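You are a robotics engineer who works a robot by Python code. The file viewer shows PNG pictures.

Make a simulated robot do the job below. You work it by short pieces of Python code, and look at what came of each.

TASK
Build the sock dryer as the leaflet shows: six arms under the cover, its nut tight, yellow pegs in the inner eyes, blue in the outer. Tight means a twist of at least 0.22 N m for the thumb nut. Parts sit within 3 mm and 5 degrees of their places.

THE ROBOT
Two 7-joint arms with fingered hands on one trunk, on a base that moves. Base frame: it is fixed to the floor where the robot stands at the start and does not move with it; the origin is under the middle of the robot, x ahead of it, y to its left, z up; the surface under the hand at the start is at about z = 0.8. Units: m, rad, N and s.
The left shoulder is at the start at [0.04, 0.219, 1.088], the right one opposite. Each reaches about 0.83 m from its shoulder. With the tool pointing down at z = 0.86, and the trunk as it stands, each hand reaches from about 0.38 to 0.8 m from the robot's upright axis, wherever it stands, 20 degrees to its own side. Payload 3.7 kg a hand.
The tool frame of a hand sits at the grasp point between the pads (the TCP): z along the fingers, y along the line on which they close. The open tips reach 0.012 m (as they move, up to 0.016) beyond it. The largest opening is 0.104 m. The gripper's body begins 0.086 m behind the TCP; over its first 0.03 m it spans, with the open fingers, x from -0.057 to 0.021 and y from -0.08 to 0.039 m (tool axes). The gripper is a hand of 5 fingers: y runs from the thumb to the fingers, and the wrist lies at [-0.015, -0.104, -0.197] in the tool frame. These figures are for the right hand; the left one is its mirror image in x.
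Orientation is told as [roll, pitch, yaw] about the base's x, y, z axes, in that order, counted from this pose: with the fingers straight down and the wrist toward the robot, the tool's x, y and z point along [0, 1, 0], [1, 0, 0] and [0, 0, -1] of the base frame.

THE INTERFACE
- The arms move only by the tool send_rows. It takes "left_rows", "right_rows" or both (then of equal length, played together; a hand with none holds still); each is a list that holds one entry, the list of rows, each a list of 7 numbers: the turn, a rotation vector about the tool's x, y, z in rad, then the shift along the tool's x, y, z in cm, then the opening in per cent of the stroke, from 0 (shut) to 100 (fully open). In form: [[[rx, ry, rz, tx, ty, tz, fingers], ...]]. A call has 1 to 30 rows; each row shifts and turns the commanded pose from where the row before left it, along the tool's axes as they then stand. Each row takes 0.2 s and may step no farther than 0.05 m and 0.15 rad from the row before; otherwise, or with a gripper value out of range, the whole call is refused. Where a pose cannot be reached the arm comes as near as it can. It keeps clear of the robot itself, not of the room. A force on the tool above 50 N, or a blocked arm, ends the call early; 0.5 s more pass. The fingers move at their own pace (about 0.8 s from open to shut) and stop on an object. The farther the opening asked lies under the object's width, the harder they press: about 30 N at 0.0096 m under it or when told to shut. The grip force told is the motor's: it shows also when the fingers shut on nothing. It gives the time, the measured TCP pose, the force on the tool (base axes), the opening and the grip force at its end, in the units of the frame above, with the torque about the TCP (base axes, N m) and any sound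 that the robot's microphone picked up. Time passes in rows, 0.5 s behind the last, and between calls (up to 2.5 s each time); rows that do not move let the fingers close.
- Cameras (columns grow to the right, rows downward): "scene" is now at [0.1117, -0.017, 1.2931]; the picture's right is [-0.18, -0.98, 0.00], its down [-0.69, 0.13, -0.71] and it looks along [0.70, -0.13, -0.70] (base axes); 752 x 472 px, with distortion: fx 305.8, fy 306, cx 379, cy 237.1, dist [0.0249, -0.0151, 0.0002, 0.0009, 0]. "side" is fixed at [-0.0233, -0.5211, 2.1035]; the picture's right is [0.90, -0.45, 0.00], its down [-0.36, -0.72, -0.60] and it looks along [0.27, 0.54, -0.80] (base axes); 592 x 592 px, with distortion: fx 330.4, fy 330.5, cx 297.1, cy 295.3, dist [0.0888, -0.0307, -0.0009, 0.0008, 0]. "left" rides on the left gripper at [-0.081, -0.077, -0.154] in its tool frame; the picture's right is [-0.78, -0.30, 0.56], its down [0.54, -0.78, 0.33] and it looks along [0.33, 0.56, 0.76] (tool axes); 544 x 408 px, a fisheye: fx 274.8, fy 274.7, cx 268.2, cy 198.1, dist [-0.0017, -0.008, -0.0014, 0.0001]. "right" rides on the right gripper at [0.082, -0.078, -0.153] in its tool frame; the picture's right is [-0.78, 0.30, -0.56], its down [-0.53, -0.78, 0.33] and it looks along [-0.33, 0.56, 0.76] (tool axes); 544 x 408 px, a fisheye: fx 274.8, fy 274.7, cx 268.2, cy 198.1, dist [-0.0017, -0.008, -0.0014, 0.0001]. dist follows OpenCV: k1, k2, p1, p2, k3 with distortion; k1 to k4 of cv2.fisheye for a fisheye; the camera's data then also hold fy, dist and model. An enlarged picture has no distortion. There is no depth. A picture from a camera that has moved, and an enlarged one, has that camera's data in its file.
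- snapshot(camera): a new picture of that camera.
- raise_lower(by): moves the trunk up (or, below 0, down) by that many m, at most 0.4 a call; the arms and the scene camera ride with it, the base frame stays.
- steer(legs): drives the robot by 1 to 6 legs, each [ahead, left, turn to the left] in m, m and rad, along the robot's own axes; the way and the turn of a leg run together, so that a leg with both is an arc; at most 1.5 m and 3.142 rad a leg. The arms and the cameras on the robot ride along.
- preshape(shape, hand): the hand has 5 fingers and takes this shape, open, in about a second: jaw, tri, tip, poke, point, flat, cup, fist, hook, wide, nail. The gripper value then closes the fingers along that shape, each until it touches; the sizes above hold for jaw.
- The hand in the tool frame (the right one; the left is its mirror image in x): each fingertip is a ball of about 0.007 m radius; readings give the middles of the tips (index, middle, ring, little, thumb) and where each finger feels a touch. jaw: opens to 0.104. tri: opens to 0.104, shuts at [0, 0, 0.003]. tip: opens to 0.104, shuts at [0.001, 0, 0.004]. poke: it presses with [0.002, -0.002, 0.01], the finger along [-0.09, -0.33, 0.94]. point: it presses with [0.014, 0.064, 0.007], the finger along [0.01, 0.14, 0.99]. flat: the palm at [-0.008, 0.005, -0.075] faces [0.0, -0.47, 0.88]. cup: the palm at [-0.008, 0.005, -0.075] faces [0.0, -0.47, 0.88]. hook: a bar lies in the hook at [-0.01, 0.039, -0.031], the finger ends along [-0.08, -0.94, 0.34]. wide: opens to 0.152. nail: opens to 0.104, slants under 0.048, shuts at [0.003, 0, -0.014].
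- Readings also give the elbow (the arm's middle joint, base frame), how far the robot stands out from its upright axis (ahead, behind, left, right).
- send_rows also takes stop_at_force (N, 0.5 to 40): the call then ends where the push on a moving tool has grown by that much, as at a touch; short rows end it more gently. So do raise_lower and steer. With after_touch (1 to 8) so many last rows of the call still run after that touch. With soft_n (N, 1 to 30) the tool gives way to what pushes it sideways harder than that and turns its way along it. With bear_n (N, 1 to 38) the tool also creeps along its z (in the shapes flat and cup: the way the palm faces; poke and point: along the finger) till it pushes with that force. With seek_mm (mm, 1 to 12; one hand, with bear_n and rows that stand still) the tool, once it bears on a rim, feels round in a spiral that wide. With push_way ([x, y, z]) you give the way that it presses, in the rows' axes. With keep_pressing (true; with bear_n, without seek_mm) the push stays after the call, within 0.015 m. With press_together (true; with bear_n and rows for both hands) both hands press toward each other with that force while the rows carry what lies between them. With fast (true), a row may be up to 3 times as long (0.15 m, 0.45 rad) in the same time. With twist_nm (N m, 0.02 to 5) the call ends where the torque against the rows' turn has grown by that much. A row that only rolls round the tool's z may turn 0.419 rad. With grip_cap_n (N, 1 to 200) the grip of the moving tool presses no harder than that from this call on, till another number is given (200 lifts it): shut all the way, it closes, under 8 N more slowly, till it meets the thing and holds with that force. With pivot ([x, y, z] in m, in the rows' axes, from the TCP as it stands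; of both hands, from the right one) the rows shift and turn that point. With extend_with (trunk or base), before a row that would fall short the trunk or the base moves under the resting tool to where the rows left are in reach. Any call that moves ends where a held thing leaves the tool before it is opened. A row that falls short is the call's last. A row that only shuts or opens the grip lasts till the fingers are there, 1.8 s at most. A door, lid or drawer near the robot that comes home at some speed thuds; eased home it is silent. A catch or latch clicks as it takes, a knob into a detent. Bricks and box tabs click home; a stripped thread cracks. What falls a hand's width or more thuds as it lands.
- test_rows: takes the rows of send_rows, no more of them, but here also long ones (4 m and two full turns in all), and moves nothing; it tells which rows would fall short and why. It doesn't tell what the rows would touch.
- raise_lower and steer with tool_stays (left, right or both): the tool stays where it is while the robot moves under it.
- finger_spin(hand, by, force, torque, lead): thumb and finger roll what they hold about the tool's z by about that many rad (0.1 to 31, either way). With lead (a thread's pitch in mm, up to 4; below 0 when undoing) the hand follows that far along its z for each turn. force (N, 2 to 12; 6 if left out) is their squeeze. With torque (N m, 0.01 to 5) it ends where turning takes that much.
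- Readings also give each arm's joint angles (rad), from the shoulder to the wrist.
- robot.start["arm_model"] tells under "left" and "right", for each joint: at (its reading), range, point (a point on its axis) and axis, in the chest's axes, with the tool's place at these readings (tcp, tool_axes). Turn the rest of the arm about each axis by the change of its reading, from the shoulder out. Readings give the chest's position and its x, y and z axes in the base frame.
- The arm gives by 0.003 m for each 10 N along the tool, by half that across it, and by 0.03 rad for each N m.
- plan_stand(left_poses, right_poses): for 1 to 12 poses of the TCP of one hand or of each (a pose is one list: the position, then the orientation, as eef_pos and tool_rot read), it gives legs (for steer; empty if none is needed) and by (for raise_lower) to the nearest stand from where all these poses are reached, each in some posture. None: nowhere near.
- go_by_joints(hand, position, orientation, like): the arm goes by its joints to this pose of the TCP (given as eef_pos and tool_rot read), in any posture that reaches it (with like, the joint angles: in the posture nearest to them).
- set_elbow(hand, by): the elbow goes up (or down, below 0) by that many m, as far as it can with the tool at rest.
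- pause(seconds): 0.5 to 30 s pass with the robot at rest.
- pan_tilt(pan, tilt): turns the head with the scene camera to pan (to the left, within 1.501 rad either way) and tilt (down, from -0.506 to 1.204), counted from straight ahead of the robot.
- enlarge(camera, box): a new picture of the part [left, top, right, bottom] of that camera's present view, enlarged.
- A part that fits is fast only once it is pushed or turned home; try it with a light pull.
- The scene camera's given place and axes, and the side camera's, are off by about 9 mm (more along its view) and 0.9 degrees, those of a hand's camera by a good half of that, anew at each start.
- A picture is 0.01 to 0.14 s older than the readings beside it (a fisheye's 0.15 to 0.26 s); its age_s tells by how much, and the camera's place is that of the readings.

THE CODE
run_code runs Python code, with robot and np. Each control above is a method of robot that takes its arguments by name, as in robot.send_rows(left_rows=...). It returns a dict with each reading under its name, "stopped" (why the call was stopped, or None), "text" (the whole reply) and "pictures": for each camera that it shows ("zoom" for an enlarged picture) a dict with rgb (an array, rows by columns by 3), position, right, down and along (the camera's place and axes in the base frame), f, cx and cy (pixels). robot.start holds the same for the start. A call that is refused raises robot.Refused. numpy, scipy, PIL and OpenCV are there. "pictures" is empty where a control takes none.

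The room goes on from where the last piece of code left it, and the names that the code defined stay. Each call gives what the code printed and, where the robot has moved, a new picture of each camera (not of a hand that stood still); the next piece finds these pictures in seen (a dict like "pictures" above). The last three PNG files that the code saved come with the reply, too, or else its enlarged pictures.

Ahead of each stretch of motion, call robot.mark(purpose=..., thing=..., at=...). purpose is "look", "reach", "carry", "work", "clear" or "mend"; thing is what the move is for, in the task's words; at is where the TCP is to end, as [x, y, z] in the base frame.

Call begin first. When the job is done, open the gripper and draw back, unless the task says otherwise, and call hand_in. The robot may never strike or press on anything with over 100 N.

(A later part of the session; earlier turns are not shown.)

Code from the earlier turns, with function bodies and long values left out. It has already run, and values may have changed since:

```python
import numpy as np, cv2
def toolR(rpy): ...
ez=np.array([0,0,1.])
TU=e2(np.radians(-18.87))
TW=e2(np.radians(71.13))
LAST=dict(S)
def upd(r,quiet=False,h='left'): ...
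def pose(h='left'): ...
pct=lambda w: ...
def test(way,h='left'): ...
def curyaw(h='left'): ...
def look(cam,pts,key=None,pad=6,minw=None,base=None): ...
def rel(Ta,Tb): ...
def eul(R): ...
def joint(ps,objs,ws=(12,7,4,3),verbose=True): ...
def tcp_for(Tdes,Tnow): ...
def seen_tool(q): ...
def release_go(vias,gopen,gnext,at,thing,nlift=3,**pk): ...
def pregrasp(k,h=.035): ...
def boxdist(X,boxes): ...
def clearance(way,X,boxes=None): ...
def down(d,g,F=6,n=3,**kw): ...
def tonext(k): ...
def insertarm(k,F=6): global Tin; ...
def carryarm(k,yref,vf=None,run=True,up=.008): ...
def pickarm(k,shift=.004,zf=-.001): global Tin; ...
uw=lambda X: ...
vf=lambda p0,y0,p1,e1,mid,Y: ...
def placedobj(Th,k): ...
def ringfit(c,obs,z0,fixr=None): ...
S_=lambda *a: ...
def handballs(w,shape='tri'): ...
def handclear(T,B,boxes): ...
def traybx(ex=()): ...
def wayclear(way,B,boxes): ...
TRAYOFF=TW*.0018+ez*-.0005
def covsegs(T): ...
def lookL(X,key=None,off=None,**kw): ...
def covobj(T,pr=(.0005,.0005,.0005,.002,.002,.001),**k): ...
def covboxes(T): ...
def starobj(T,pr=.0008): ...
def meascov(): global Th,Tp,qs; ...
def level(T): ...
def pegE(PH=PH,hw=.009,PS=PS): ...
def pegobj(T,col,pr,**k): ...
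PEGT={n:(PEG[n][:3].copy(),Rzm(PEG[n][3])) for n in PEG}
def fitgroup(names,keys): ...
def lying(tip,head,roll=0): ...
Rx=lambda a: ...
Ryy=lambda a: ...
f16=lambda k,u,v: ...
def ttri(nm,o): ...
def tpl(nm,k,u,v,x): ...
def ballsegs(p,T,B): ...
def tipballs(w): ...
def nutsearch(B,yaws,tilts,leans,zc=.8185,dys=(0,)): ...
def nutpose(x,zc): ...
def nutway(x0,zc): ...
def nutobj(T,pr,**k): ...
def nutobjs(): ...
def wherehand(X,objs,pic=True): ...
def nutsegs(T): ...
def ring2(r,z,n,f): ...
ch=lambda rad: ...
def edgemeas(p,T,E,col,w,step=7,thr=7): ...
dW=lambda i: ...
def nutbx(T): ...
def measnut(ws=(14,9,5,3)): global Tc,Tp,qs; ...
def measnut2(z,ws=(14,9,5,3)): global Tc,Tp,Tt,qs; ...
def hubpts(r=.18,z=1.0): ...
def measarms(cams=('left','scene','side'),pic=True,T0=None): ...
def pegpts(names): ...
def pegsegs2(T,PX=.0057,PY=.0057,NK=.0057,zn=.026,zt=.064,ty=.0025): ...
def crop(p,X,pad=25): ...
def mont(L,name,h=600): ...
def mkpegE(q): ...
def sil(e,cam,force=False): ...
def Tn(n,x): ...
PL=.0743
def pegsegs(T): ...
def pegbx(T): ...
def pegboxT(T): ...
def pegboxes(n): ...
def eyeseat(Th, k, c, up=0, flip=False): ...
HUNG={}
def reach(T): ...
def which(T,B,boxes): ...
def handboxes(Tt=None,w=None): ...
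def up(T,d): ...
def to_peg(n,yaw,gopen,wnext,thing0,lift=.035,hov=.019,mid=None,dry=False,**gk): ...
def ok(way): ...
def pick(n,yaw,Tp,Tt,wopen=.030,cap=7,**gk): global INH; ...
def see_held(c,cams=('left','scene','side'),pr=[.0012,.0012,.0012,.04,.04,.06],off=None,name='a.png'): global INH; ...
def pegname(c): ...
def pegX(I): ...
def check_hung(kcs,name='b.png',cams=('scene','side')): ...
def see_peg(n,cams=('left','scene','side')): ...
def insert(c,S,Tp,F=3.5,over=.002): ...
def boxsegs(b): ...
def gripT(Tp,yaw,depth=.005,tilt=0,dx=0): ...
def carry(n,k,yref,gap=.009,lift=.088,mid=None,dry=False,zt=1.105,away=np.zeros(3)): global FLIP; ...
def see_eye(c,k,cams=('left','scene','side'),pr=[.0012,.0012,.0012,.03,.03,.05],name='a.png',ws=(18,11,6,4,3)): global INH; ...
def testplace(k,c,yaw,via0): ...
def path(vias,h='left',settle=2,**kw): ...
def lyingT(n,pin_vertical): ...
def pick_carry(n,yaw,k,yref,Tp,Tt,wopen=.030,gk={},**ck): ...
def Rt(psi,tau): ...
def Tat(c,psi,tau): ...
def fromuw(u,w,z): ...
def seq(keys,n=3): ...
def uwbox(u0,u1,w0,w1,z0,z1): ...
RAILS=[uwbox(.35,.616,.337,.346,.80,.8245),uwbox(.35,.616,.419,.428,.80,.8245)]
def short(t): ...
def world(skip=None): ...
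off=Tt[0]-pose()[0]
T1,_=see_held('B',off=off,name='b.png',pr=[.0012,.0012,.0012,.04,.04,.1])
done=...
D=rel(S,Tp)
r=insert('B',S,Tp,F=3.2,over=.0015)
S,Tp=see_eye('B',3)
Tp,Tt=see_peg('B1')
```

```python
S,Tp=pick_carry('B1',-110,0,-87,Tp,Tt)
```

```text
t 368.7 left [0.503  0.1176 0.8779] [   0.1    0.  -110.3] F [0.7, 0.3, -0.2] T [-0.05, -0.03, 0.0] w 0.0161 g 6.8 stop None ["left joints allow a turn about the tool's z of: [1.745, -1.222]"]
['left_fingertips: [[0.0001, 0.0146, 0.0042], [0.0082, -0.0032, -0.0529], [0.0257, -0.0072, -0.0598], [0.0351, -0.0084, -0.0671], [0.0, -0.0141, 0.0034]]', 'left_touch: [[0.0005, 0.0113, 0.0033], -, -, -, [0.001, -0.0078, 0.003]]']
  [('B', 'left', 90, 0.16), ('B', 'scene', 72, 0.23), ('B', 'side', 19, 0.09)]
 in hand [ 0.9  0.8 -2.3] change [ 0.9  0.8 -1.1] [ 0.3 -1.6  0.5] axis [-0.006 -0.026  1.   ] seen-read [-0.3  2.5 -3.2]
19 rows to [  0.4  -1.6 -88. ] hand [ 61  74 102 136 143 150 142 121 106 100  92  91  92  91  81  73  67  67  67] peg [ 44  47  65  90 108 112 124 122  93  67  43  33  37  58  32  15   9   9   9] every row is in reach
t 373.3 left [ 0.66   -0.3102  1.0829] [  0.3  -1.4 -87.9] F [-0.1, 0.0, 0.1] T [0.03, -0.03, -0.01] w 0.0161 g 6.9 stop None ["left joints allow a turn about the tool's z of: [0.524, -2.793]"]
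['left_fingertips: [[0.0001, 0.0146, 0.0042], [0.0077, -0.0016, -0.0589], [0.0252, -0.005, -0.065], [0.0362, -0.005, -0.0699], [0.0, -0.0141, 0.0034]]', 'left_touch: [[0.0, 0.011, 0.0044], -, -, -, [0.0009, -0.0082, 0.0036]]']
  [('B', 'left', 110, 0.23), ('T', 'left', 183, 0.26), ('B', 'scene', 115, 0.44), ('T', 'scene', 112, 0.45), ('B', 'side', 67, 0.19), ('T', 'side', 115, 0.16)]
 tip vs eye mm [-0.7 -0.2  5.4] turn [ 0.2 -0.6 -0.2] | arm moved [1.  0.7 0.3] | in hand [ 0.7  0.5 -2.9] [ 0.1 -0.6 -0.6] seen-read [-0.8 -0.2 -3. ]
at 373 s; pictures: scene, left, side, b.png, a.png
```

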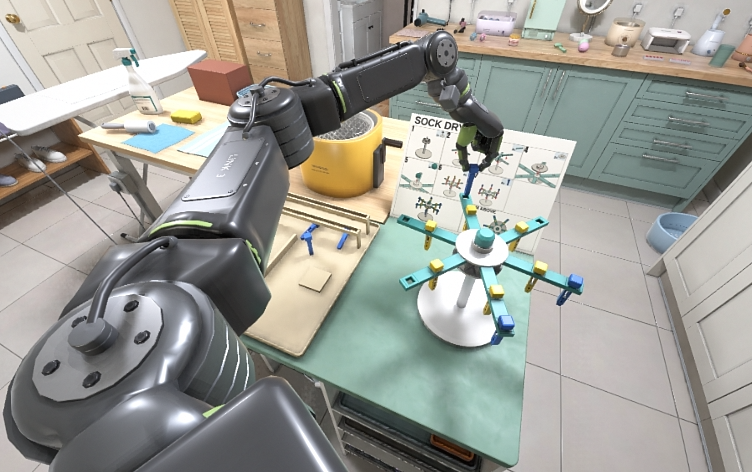

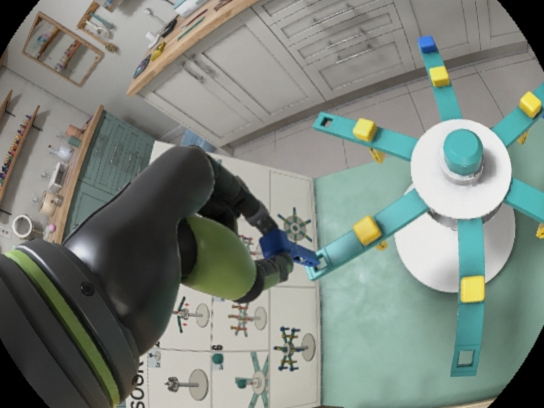

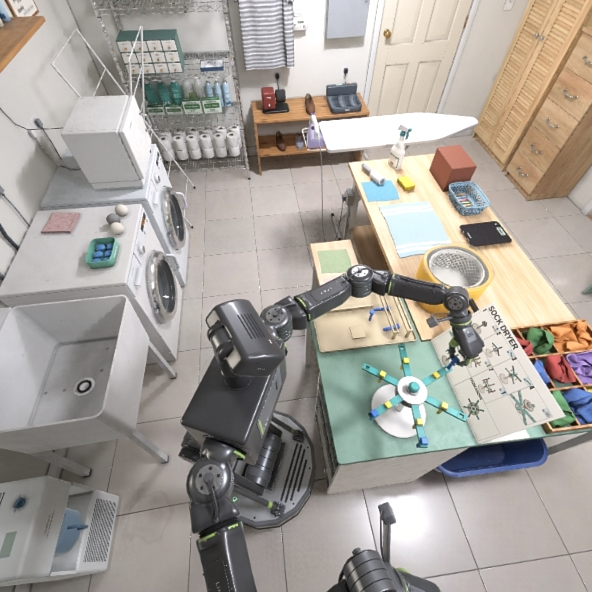

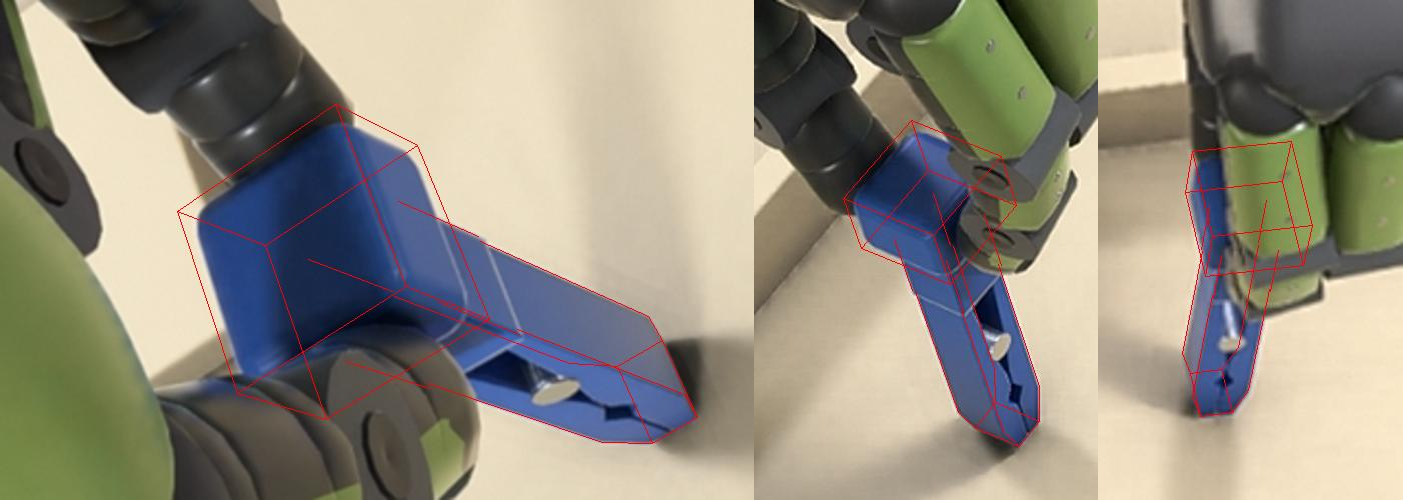

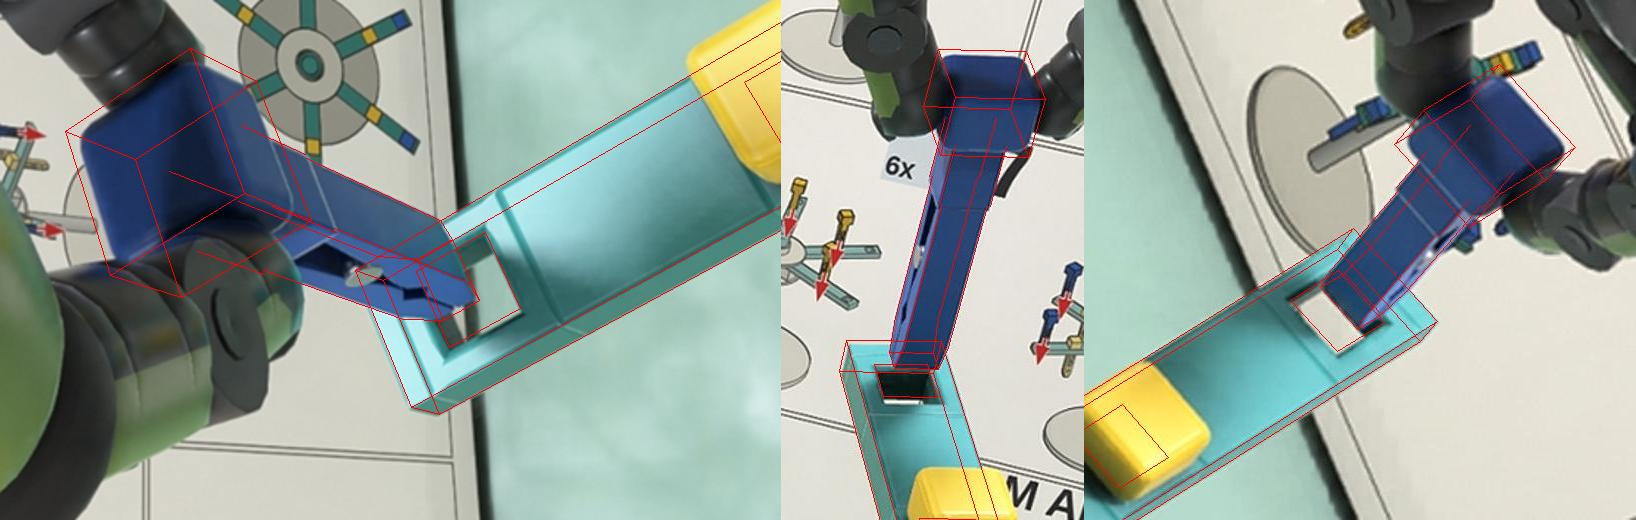

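```python
r=insert('B',S,Tp,F=3.2,over=.0015)
S,Tp=see_eye('B',0)
HUNG[(0,'B')]='B1'
print(eul(PEGT['B4'][1]),which(gripT(PEGT['B4'],-63),tipballs(.030),world('B4')))
to_peg('B4',-63,.030,.030,'blue peg',lift=.045,hov=.022,dry=True)
```

```text
t 376.7 left [ 0.6589 -0.3082  1.0152] [  0.3  -2.1 -87.3] F [-0.9, -0.6, 1.6] T [0.0, -0.02, 0.01] w 0.0161 g 7.5 stop None ["left joints allow a turn about the tool's z of: [0.524, -2.793]"]
 above seat by mm -2.0
['left_fingertips: [[0.0001, 0.0146, 0.0042], [0.0077, -0.0016, -0.0589], [0.0252, -0.005, -0.065], [0.0362, -0.005, -0.0699], [0.0, -0.0141, 0.0034]]', 'left_touch: [[-0.0001, 0.0111, 0.0041], -, -, -, [0.0, -0.0079, 0.003]]']
  [('B', 'left', 73, 0.19), ('T', 'left', 167, 0.14), ('B', 'scene', 60, 0.17), ('T', 'scene', 132, 0.38), ('B', 'side', 36, 0.29), ('T', 'side', 97, 0.26)]
 tip vs eye mm [ -0.5  -1.9 -60.5] turn [ 0.1  0.1 -0.6] | arm moved [-0.3  0.4  0.2] | in hand [ 1.2  1.2 -2.4] [-0.1  0.3 -0.5] seen-read [ 0.1 -0.1 -1.1]
[  0.    0.  -62.6] (37, 'ball', 3, 'box', [0.72, 0.08, 0.86])
17 rows; clear [  3   8  26  39  66  76  85  92 104 119 103  79  49  21  13  13  13] every row is in reach
at 377 s; pictures: scene, left, side, a.png
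```

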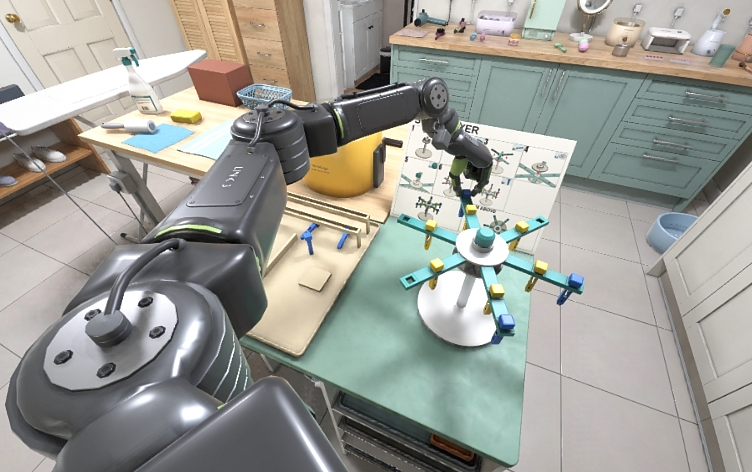

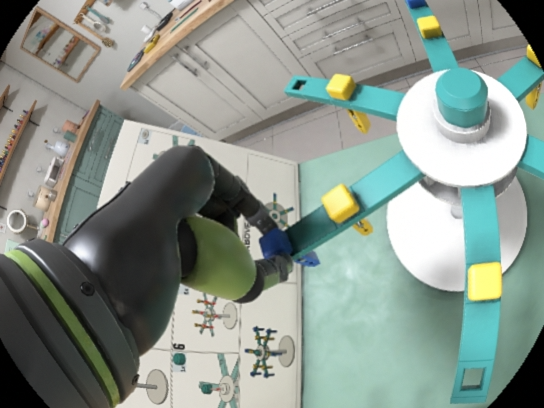

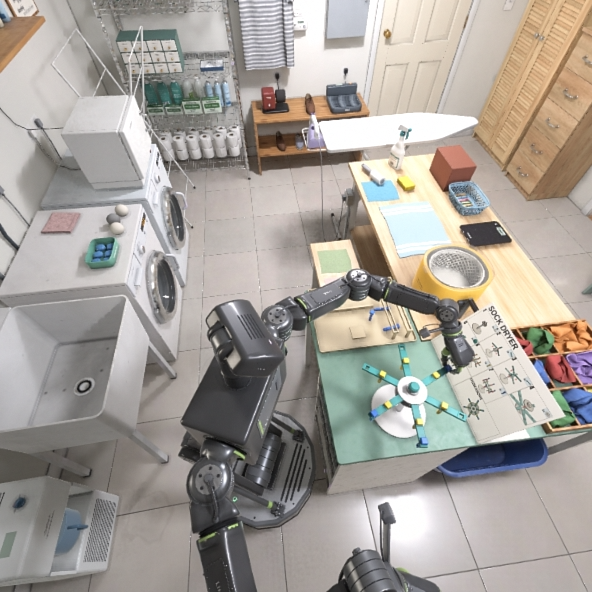

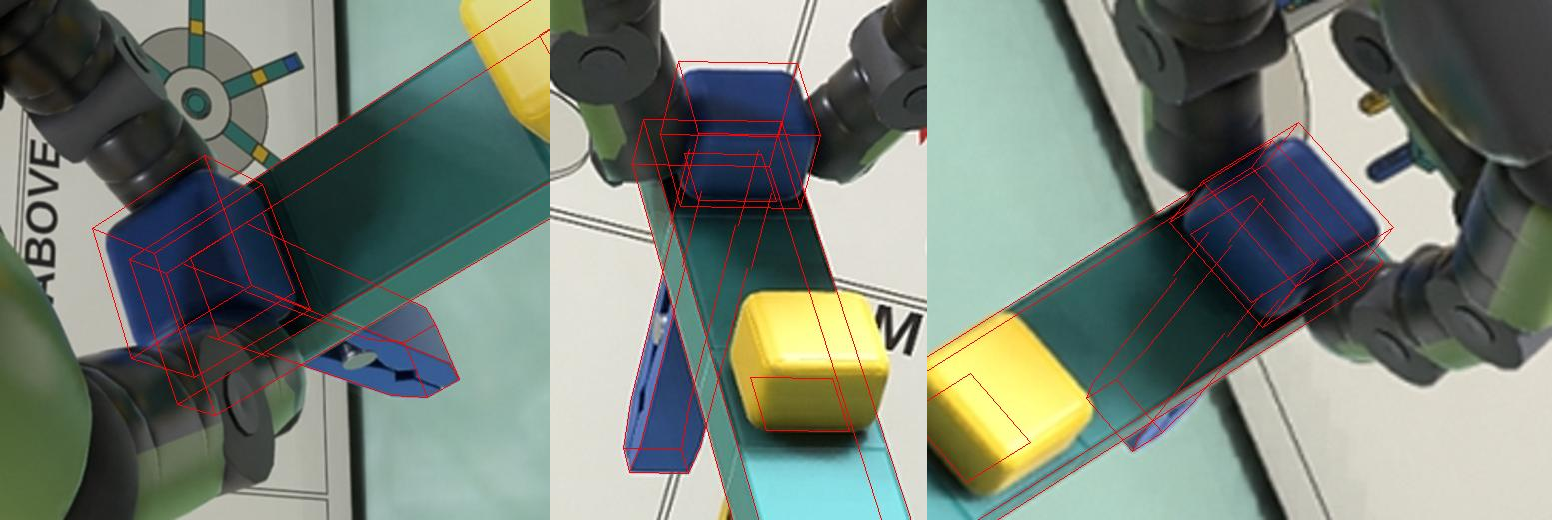

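```python
to_peg('B4',-63,.030,.030,'blue peg',lift=.045,hov=.022)
check_hung([(0,'B')],name='c.png')
Tp,Tt=see_peg('B4')
```

```text
17 rows; clear [  3   8  26  39  66  76  85  92 104 119 103  79  49  21  13  13  13] every row is in reach
t 381.6 left [0.6397 0.0642 0.897 ] [  0.1   0.2 -63.4] F [-0.4, -1.2, 0.4] T [-0.01, 0.01, -0.01] w 0.0312 g 0.1 stop None ["left joints allow a turn about the tool's z of: [1.92, -0.349]"]
 hung 0 B head bottom vs seat mm [-0.2 -0.6  0. ] turn [-0.1  0.1 -0.7] arm moved [-0.   0.1  0.1]
  [('B', 'left', 96, 0.21), ('B', 'scene', 108, 0.28), ('B', 'side', 57, 0.19)]
 peg moved [-0.3  0.  -0. ] [-0.  -0.   0.7] seen-read [ 1.3  2.7 -1.6] peg in tool [-3.4 -1.8 18.9]
at 382 s; pictures: scene, left, side, c.png, a.png
```

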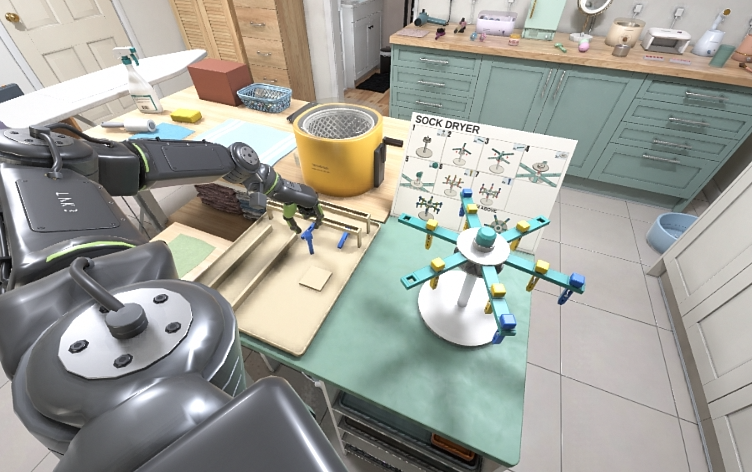

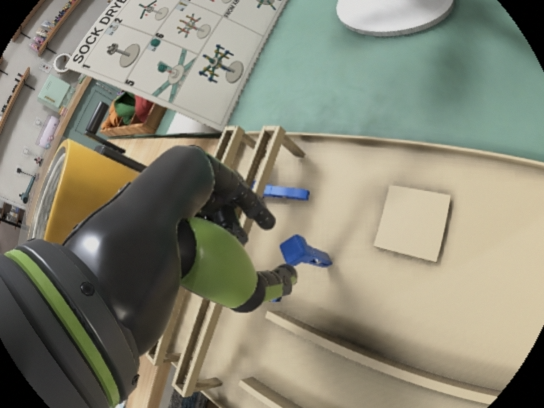

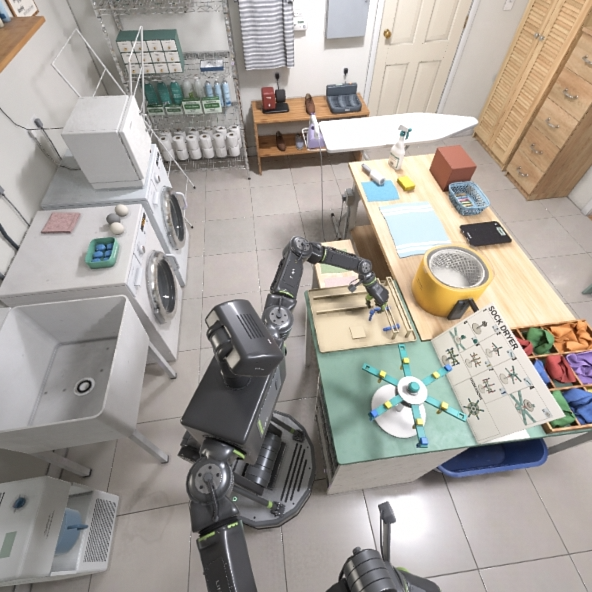

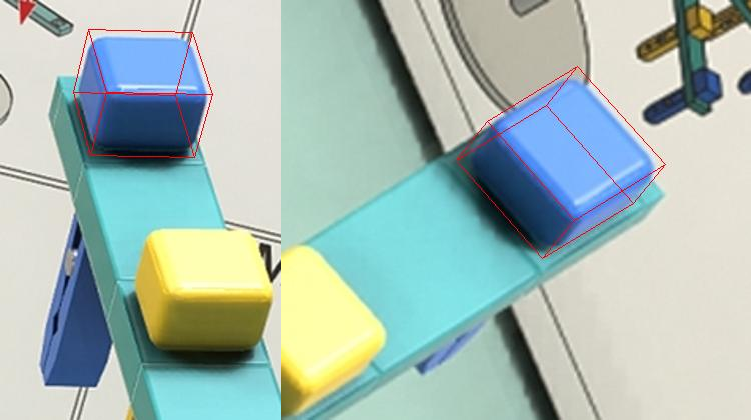

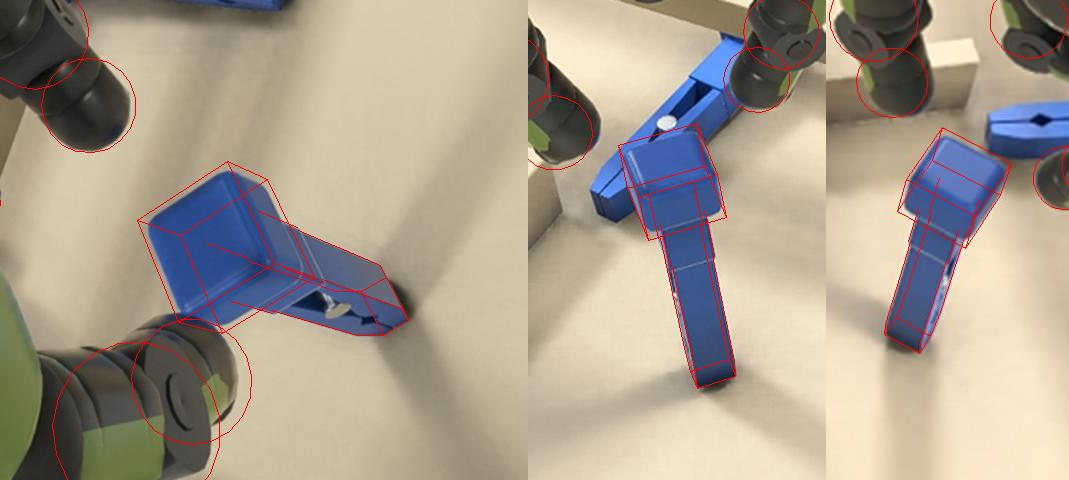

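```python
S,Tp=pick_carry('B4',-62.3,5,33,Tp,Tt)
```

```text
t 384.1 left [0.6372 0.0657 0.8764] [ -0.1  -0.2 -62.5] F [-1.1, -0.6, 0.5] T [-0.01, 0.0, 0.01] w 0.0155 g 6.7 stop None ["left joints allow a turn about the tool's z of: [1.92, -0.349]"]
['left_fingertips: [[0.0006, 0.013, 0.0041], [0.0078, -0.0035, -0.0517], [0.0251, -0.0074, -0.0594], [0.0368, -0.0066, -0.0663], [-0.0004, -0.0163, 0.0034]]', 'left_touch: [[0.0, 0.0089, 0.0043], -, -, -, [0.0, -0.0103, 0.0033]]']
  [('B', 'left', 103, 0.12), ('B', 'scene', 79, 0.21), ('B', 'side', 45, 0.34)]
 in hand [ 0.6 -0.8 -1.7] change [ 0.6 -0.8 -0.5] [ 0.   1.2 -0.2] axis [ 0.007 -0.015  1.   ] seen-read [ 0.4  1.7 -2.4]
21 rows to [-0.  -1.2 32.8] hand [ 44  49  70  98 120 142 134 124 114  97  89  81  81  75  75  76  73  70  68  68  68] peg [ 45  48  56  61  73  89 109 105  81  49  36  38  46  16  16  27  21  15   9   9   9] every row is in reach
t 389.5 left [ 0.5889 -0.4499  1.0848] [-0.2 -1.2 33. ] F [-0.3, -0.3, -0.4] T [0.0, 0.0, 0.01] w 0.0145 g 7.3 stop None ["left joints allow a turn about the tool's z of: [2.618, 0.0]"]
['left_fingertips: [[-0.0004, 0.0141, 0.0035], [0.0083, -0.0019, -0.06], [0.0248, -0.0037, -0.0661], [0.0368, -0.0055, -0.0709], [-0.0004, -0.0163, 0.0034]]', 'left_touch: [[-0.0001, 0.0094, 0.0043], -, -, -, [-0.0006, -0.0099, 0.0032]]']
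  [('B', 'left', 106, 0.14), ('T', 'left', 173, 0.37), ('B', 'scene', 119, 0.12), ('T', 'scene', 187, 0.31), ('B', 'side', 11, 0.1), ('T', 'side', 224, 0.22)]
 tip vs eye mm [ 2.9 -2.1  6.9] turn [ 0.1 -1.1 -0. ] | arm moved [0.1 0.5 0.2] | in hand [ 0.2 -0.6 -1.2] [ 0.1 -1.1 -0.3] seen-read [ 0.7 -0.9 -1.7]
at 390 s; pictures: scene, left, side, b.png, a.png
```

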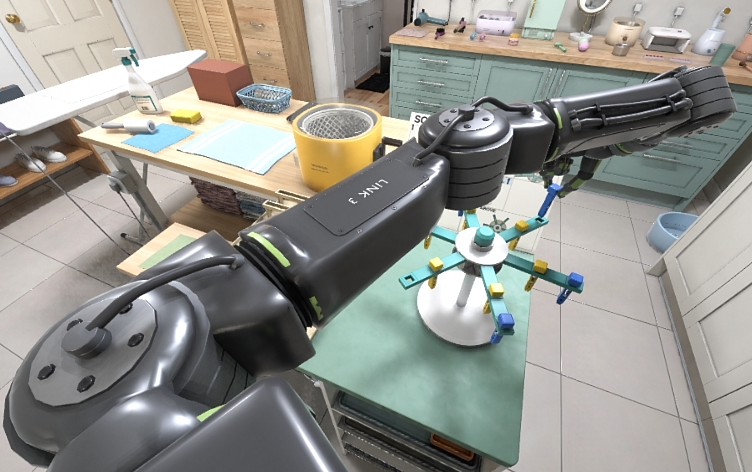

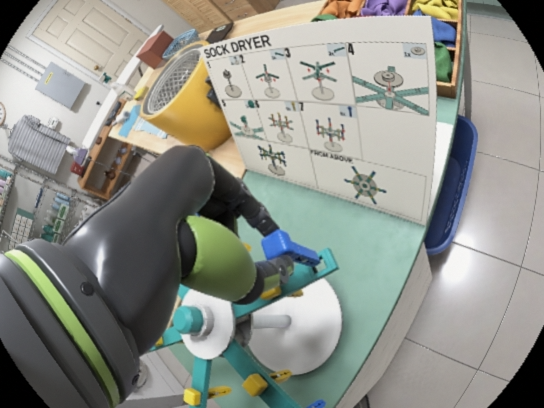

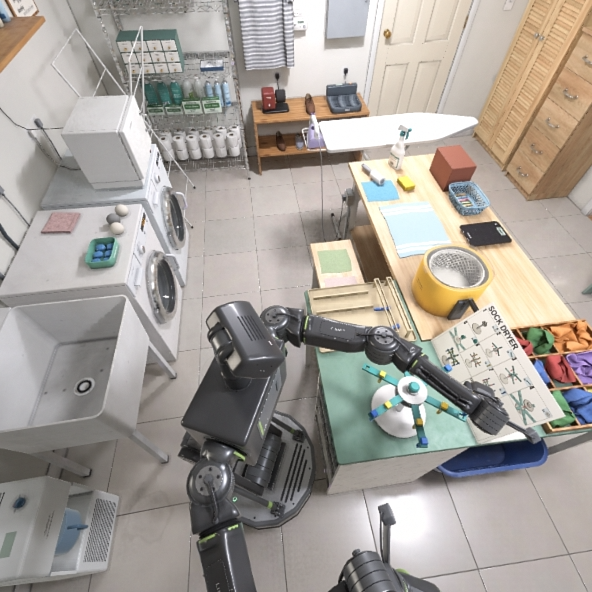

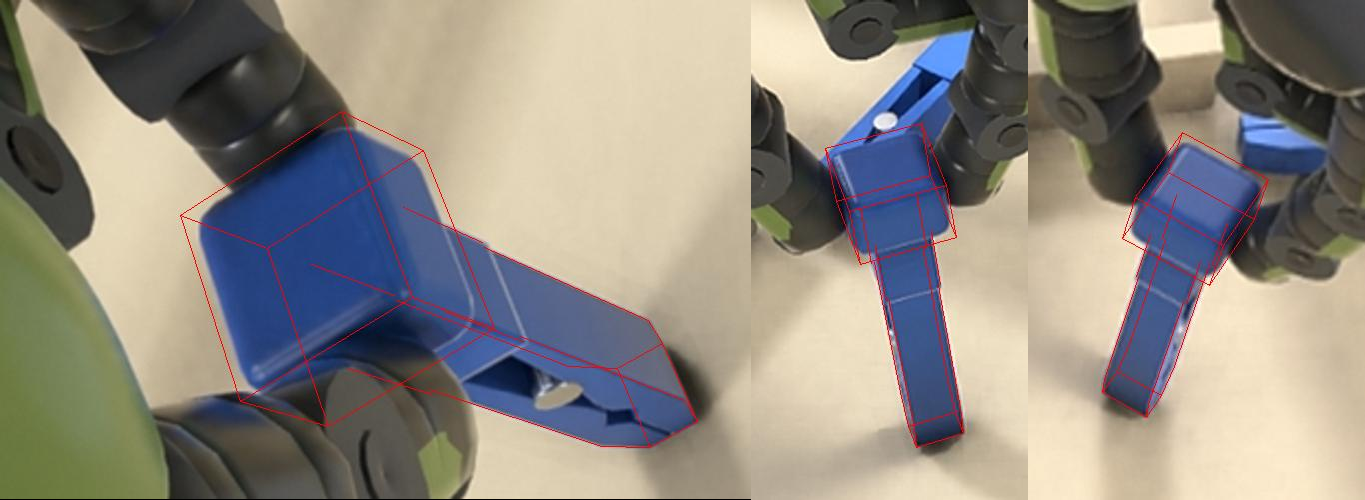

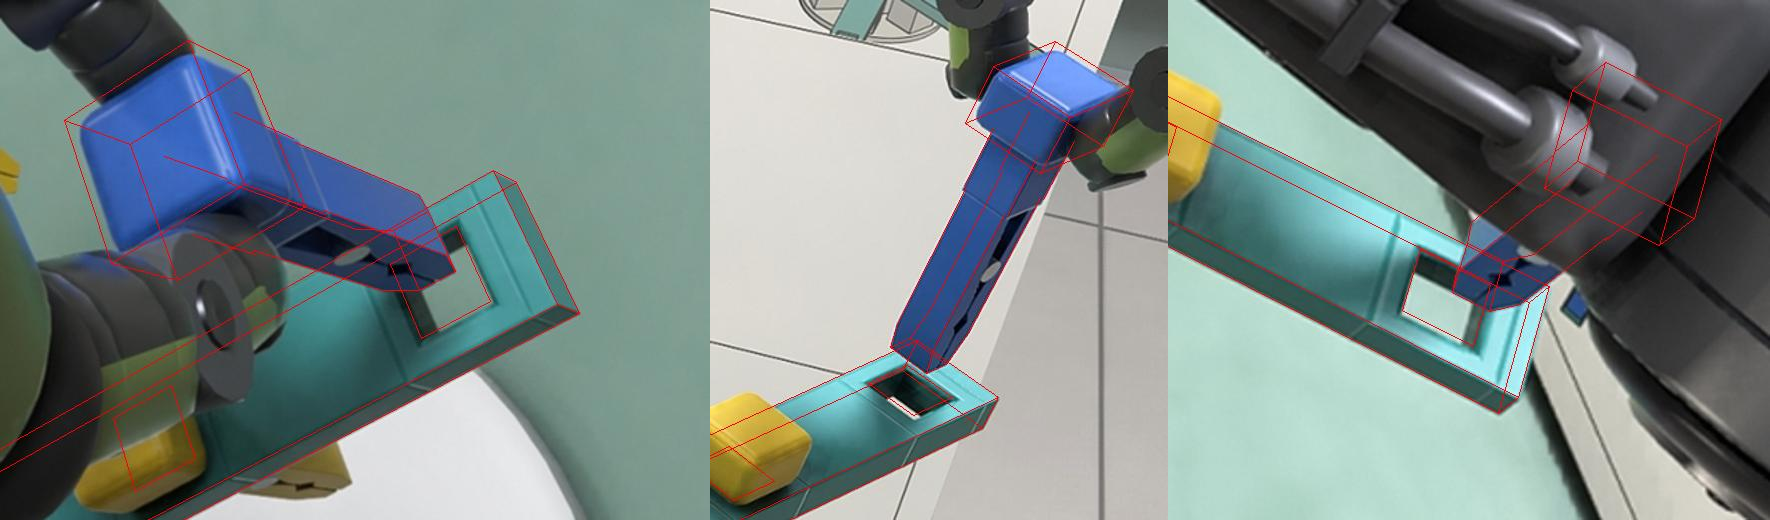

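```python
u0=rel(S,Tp)[0][2]; t=test([tcp_for(up(S,u),Tp) for u in np.linspace(u0,-.002,6)]); print(t); assert 'every row' in t
r=insert('B',S,Tp,F=3.2,over=.0015)
S,Tp=see_eye('B',5)
```

```text
every row is in reach
t 393.1 left [ 0.587  -0.4504  1.0155] [-0.2 -0.1 32.8] F [0.1, 0.8, 1.7] T [-0.04, 0.01, -0.01] w 0.0146 g 7.0 stop None ["left joints allow a turn about the tool's z of: [2.618, -0.175]"]
 above seat by mm -2.1
['left_fingertips: [[0.0006, 0.013, 0.0043], [0.0083, -0.0019, -0.06], [0.0248, -0.0037, -0.0661], [0.0368, -0.0055, -0.0709], [-0.0004, -0.0163, 0.0034]]', 'left_touch: [[0.0, 0.0092, 0.0034], -, -, -, [0.0007, -0.0102, 0.0029]]']
  [('B', 'left', 100, 0.24), ('T', 'left', 60, 0.08), ('B', 'scene', 72, 0.13), ('T', 'scene', 158, 0.39), ('B', 'side', 9, 0.23), ('T', 'side', 97, 0.18)]
 tip vs eye mm [ -0.4  -1.1 -59. ] turn [-0.5 -0.1 -0.2] | arm moved [ 0.3  0.6 -0.1] | in hand [-0.1 -1.1 -2.4] [-0.2 -0.  -0.2] seen-read [ 0.5  0.3 -0.5]
at 393 s; pictures: scene, left, side, a.png
```

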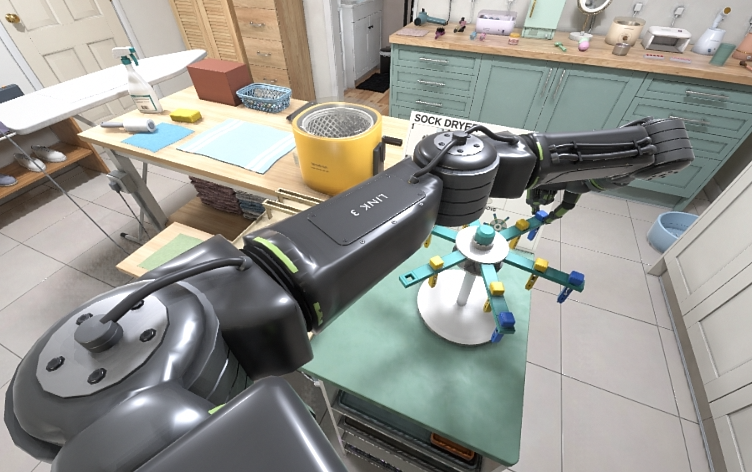

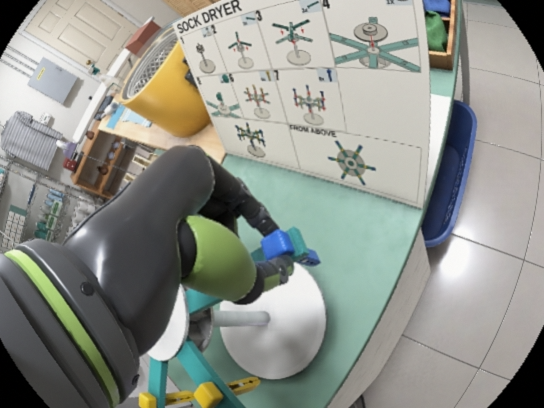

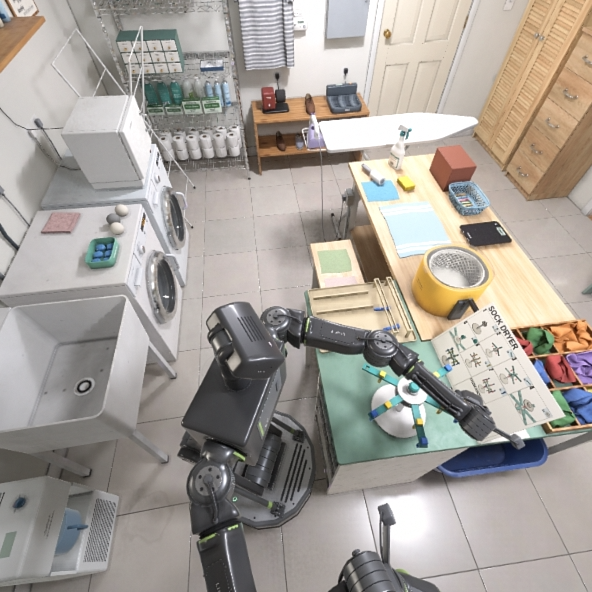

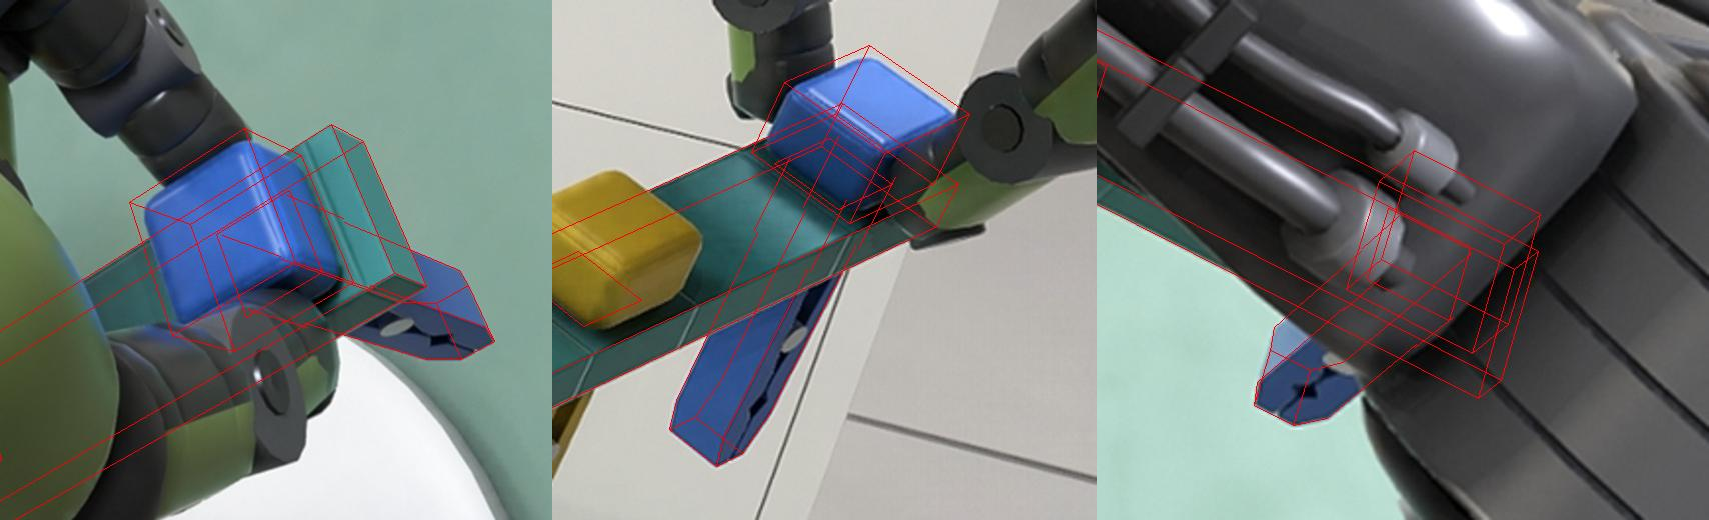

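```python
HUNG[(5,'B')]='B4'
ZF=.8025
def lygrip(Tp,d,tau,h):
    a=Tp[1][:,2]; psi=np.degrees(np.arctan2(a[1],a[0]))+90; c=Tp[0]-a*d; c[2]=h
    return Tat(c,psi,tau),np.array([tau,0,psi])
def back(T,d): return (T[0]-T[1][:,2]*d,T[1])
for n,d in[('B6',PL-.013),('B6',PL-.015),('B5',PL-.015),('B5',PL-.017)]:
    for tau in(-10,-15,-20,-25):
        G,e=lygrip(PEGT[n],d,tau,ZF+.009); print(n,round(d,3),tau,e[2].round(1),[which(T,tipballs(w),world(n))[:5:2] for T,w in[(G,.024),(G,.008),(back(G,.025),.024),(back(G,.05),.024)]])
```

```text
B6 0.061 -10 76.9 [(0, 87, [0.72, 0.08, 0.86]), (0, 87, [0.72, 0.08, 0.86]), (0, 77, [0.72, 0.08, 0.86]), (4, 72, [0.72, 0.08, 0.86])]
B6 0.061 -15 76.9 [(3, 87, [0.72, 0.08, 0.86]), (3, 87, [0.72, 0.08, 0.86]), (4, 77, [0.72, 0.08, 0.86]), (8, 72, [0.72, 0.08, 0.86])]
B6 0.061 -20 76.9 [(6, 87, [0.72, 0.08, 0.86]), (7, 87, [0.72, 0.08, 0.86]), (8, 77, [0.72, 0.08, 0.86]), (12, 72, [0.72, 0.08, 0.86])]
B6 0.061 -25 76.9 [(10, 77, [0.67, -0.06, 0.83]), (10, 86, [0.72, 0.08, 0.86]), (11, 76, [0.72, 0.08, 0.86]), (16, 72, [0.72, 0.08, 0.86])]
B6 0.059 -10 76.9 [(-2, 87, [0.72, 0.08, 0.86]), (-2, 87, [0.72, 0.08, 0.86]), (-1, 77, [0.72, 0.08, 0.86]), (2, 72, [0.72, 0.08, 0.86])]
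B6 0.059 -15 76.9 [(1, 87, [0.72, 0.08, 0.86]), (1, 87, [0.72, 0.08, 0.86]), (2, 77, [0.72, 0.08, 0.86]), (6, 72, [0.72, 0.08, 0.86])]
B6 0.059 -20 76.9 [(4, 87, [0.72, 0.08, 0.86]), (5, 87, [0.72, 0.08, 0.86]), (6, 77, [0.72, 0.08, 0.86]), (10, 72, [0.72, 0.08, 0.86])]
B6 0.059 -25 76.9 [(8, 86, [0.72, 0.08, 0.86]), (9, 86, [0.72, 0.08, 0.86]), (9, 76, [0.72, 0.08, 0.86]), (14, 72, [0.72, 0.08, 0.86])]
B5 0.059 -10 63.7 [(2, 13, [0.72, 0.08, 0.86]), (2, 13, [0.72, 0.08, 0.86]), (6, 9, [0.72, 0.08, 0.86]), (11, 3, [0.72, 0.08, 0.86])]
B5 0.059 -15 63.7 [(5, 11, [0.72, 0.08, 0.86]), (6, 11, [0.72, 0.08, 0.86]), (6, 0, [0.57, 0.17, 0.81]), (16, 3, [0.72, 0.08, 0.86])]
B5 0.059 -20 63.7 [(5, 47, [0.57, 0.17, 0.81]), (5, 47, [0.57, 0.17, 0.81]), (4, 0, [0.57, 0.17, 0.81]), (20, 0, [0.72, 0.08, 0.86])]
B5 0.059 -25 63.7 [(0, 65, [0.57, 0.17, 0.81]), (0, 65, [0.57, 0.17, 0.81]), (2, 0, [0.57, 0.17, 0.81]), (23, 0, [0.57, 0.17, 0.81])]
B5 0.057 -10 63.7 [(0, 13, [0.72, 0.08, 0.86]), (0, 13, [0.72, 0.08, 0.86]), (4, 9, [0.72, 0.08, 0.86]), (9, 3, [0.72, 0.08, 0.86])]
B5 0.057 -15 63.7 [(3, 11, [0.72, 0.08, 0.86]), (4, 11, [0.72, 0.08, 0.86]), (7, 7, [0.72, 0.08, 0.86]), (14, 3, [0.72, 0.08, 0.86])]
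B5 0.057 -20 63.7 [(5, 47, [0.57, 0.17, 0.81]), (5, 47, [0.57, 0.17, 0.81]), (6, 0, [0.57, 0.17, 0.81]), (18, 0, [0.72, 0.08, 0.86])]
B5 0.057 -25 63.7 [(0, 65, [0.57, 0.17, 0.81]), (0, 65, [0.57, 0.17, 0.81]), (4, 0, [0.57, 0.17, 0.81]), (22, 0, [0.72, 0.08, 0.86])]
at 393 s; pictures: none, as the robot has not moved
```

```python
def enow():
    e0=np.degrees(LAST['left_tool_rot']); e0[2]=curyaw('left'); return e0
print(np.abs(toolR(np.radians([-22,0,77]))-Rt(77,-22)).max())
G,e=lygrip(PEGT['B6'],.0605,-22,ZF+.009); p,R=pose(); e0=enow()
H=back(G,.024)[0]-TU*.003-TRAYOFF
vias=[(p+ez*.045,e0),(np.array([.60,-.14,1.085]),e0+(e-e0)*.65),(back(G,.10)[0]-TU*.008-TRAYOFF,e),(H,e)]
way=path(vias,blend=.035); print(len(way),wayclear(way,tipballs(.026),world()),test(way))
a=PEGT['B6'][1][:,2]*[1,1,0]; a/=np.linalg.norm(a)
for pull in(.11,.12,.13):
    T2=(PEGT['B6'][0]-TU*pull+TW*.004,PEGT['B6'][1])
    for beta in(30,35,40):
        G2,e2_=lygrip(T2,.006,beta,ZF+.0105); print(pull,beta,uw(T2[0]).round(3),which(G2,tipballs(.032),world('B6')),which(G2,tipballs(.032)[-1:],world('B6'))[0],short(test([up(pose(),.05),(np.array([.6,-.14,1.085]),Rt(60,-10)),back(G,.1),G,(G[0]-TU*pull,G[1]),back(G2,.02),G2])))
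```

```text
2.220446049250313e-16
20 [ 3  9 26 35 40 42 47 55 57 57 46 47 57 74 52 25 13 11 11 11] every row is in reach
0.11 30 [0.588 0.221 0.813] (8, 'ball', 17, 'box', [0.72, 0.08, 0.86]) 19 ok
0.11 35 [0.588 0.221 0.813] (1, 'ball', 17, 'box', [0.72, 0.08, 0.86]) 10 ok
0.11 40 [0.588 0.221 0.813] (-5, 'ball', 17, 'box', [0.72, 0.08, 0.86]) 6 row 6, 7 (row 6: the arm is stretched; short by 0.004 m and 0.035 rad; the last pose is in r
0.12 30 [0.578 0.221 0.813] (16, 'ball', 126, 'box', [0.78, 0.06, 0.86]) 16 ok
0.12 35 [0.578 0.221 0.813] (5, 'ball', 126, 'box', [0.78, 0.06, 0.86]) 5 ok
0.12 40 [0.578 0.221 0.813] (-1, 'ball', 126, 'box', [0.78, 0.06, 0.86]) -1 ok
0.13 30 [0.568 0.221 0.813] (14, 'ball', 0, 'box', [0.55, 0.04, 0.8]) 16 ok
0.13 35 [0.568 0.221 0.813] (2, 'ball', 126, 'box', [0.78, 0.06, 0.86]) 2 ok
0.13 40 [0.568 0.221 0.813] (-8, 'ball', 126, 'box', [0.78, 0.06, 0.86]) -8 ok
at 393 s; pictures: scene, side
```

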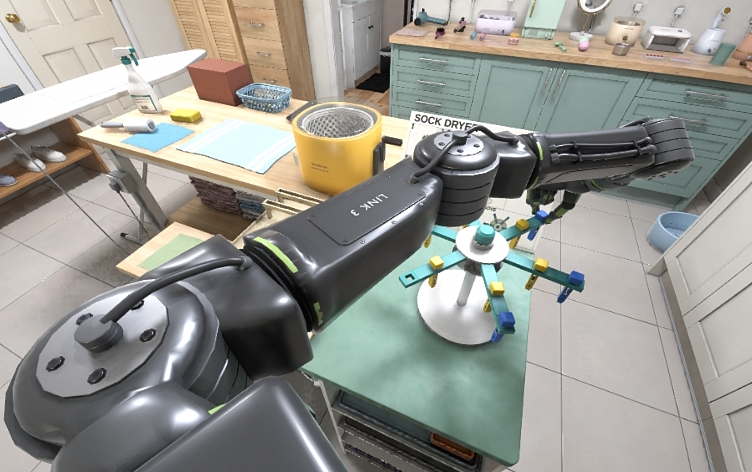

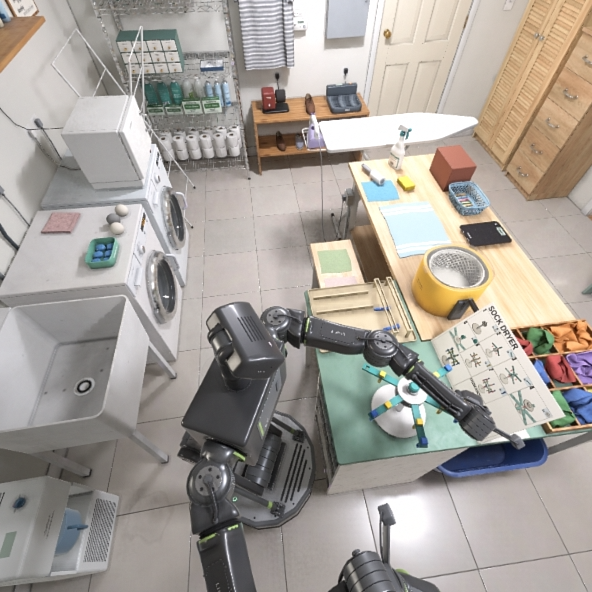

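```python
def see_lying(n,off=None,pr=[.001,.001,.0006,.01,.01,.02],name='a.png',ws=(18,11,6,4,3),cams=('left','scene','side')):
    X=np.concatenate(pegsegs(PEGT[n])); X2=np.r_[X,X+ez*.025]; off=TRAYOFF if off is None else off
    ps=[lookL(X2,off=off,pad=6,minw=(140,105)) if c=='left' else look(c,X2,pad=3,minw=(60,60)) for c in cams]
    P=pose(); hb=handboxes((P[0]+off,P[1])); o=pegobj(PEGT[n],'B',pr); o['boxes']=lambda T:pegbx(T)+hb+RAILS+[uwbox(u,u+.0045,.158,.46,.855,.8675) for u in(.644,.662,.7037,.7217)]
    Ts,qs,C=joint(ps,[o],ws=ws,verbose=1); Tt=seen_tool(qs[0]); Tp=Ts[0]
    print(' peg moved',((Tp[0]-PEGT[n][0])*1000).round(1),eul(PEGT[n][1].T@Tp[1]),'head',uw(Tp[0]).round(4),'tip',uw(Tp[0]-Tp[1][:,2]*PL).round(4),'seen-read',((Tt[0]-pose()[0])*1000).round(1))
    B=tipballs(LAST['left_grip_width'])[[0,5,23,29,72,77]]
    mont([(crop(q,X2,25),dict(segs=ballsegs(crop(q,X2,25),Tt,B)+pegsegs(Tp))) for q in qs],name,520)
    return Tp,Tt
release_go(vias,pct(.030),pct(.026),G[0],('blue peg','blue peg'),blend=.035)
check_hung([(5,'B')],name='c.png')
Tp,Tt=see_lying('B6')
```

```text
t 398.9 left [ 0.6561 -0.0047  0.838 ] [-21.9  -0.3  77.2] F [-0.7, 0.7, -0.4] T [0.01, -0.01, 0.02] w 0.026 g 0.1 stop None ["left joints allow a turn about the tool's z of: [2.094, -0.175]"]
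 hung 5 B head bottom vs seat mm [ 0.3 -0.5 -0. ] turn [-0.  -0.1  0.3] arm moved [0.1 0.1 0.1]
  [('B', 'left', 145, 0.14), ('B', 'scene', 17, 0.08), ('B', 'side', 28, 0.15)]
 peg moved [-0.2 -0.1 -0.1] [-0.  -0.1 -0.2] head [0.6982 0.2171 0.8132] tip [0.6244 0.2097 0.8077] seen-read [ 2.1  3.9 -0.4]
at 399 s; pictures: scene, left, side, c.png, a.png
```

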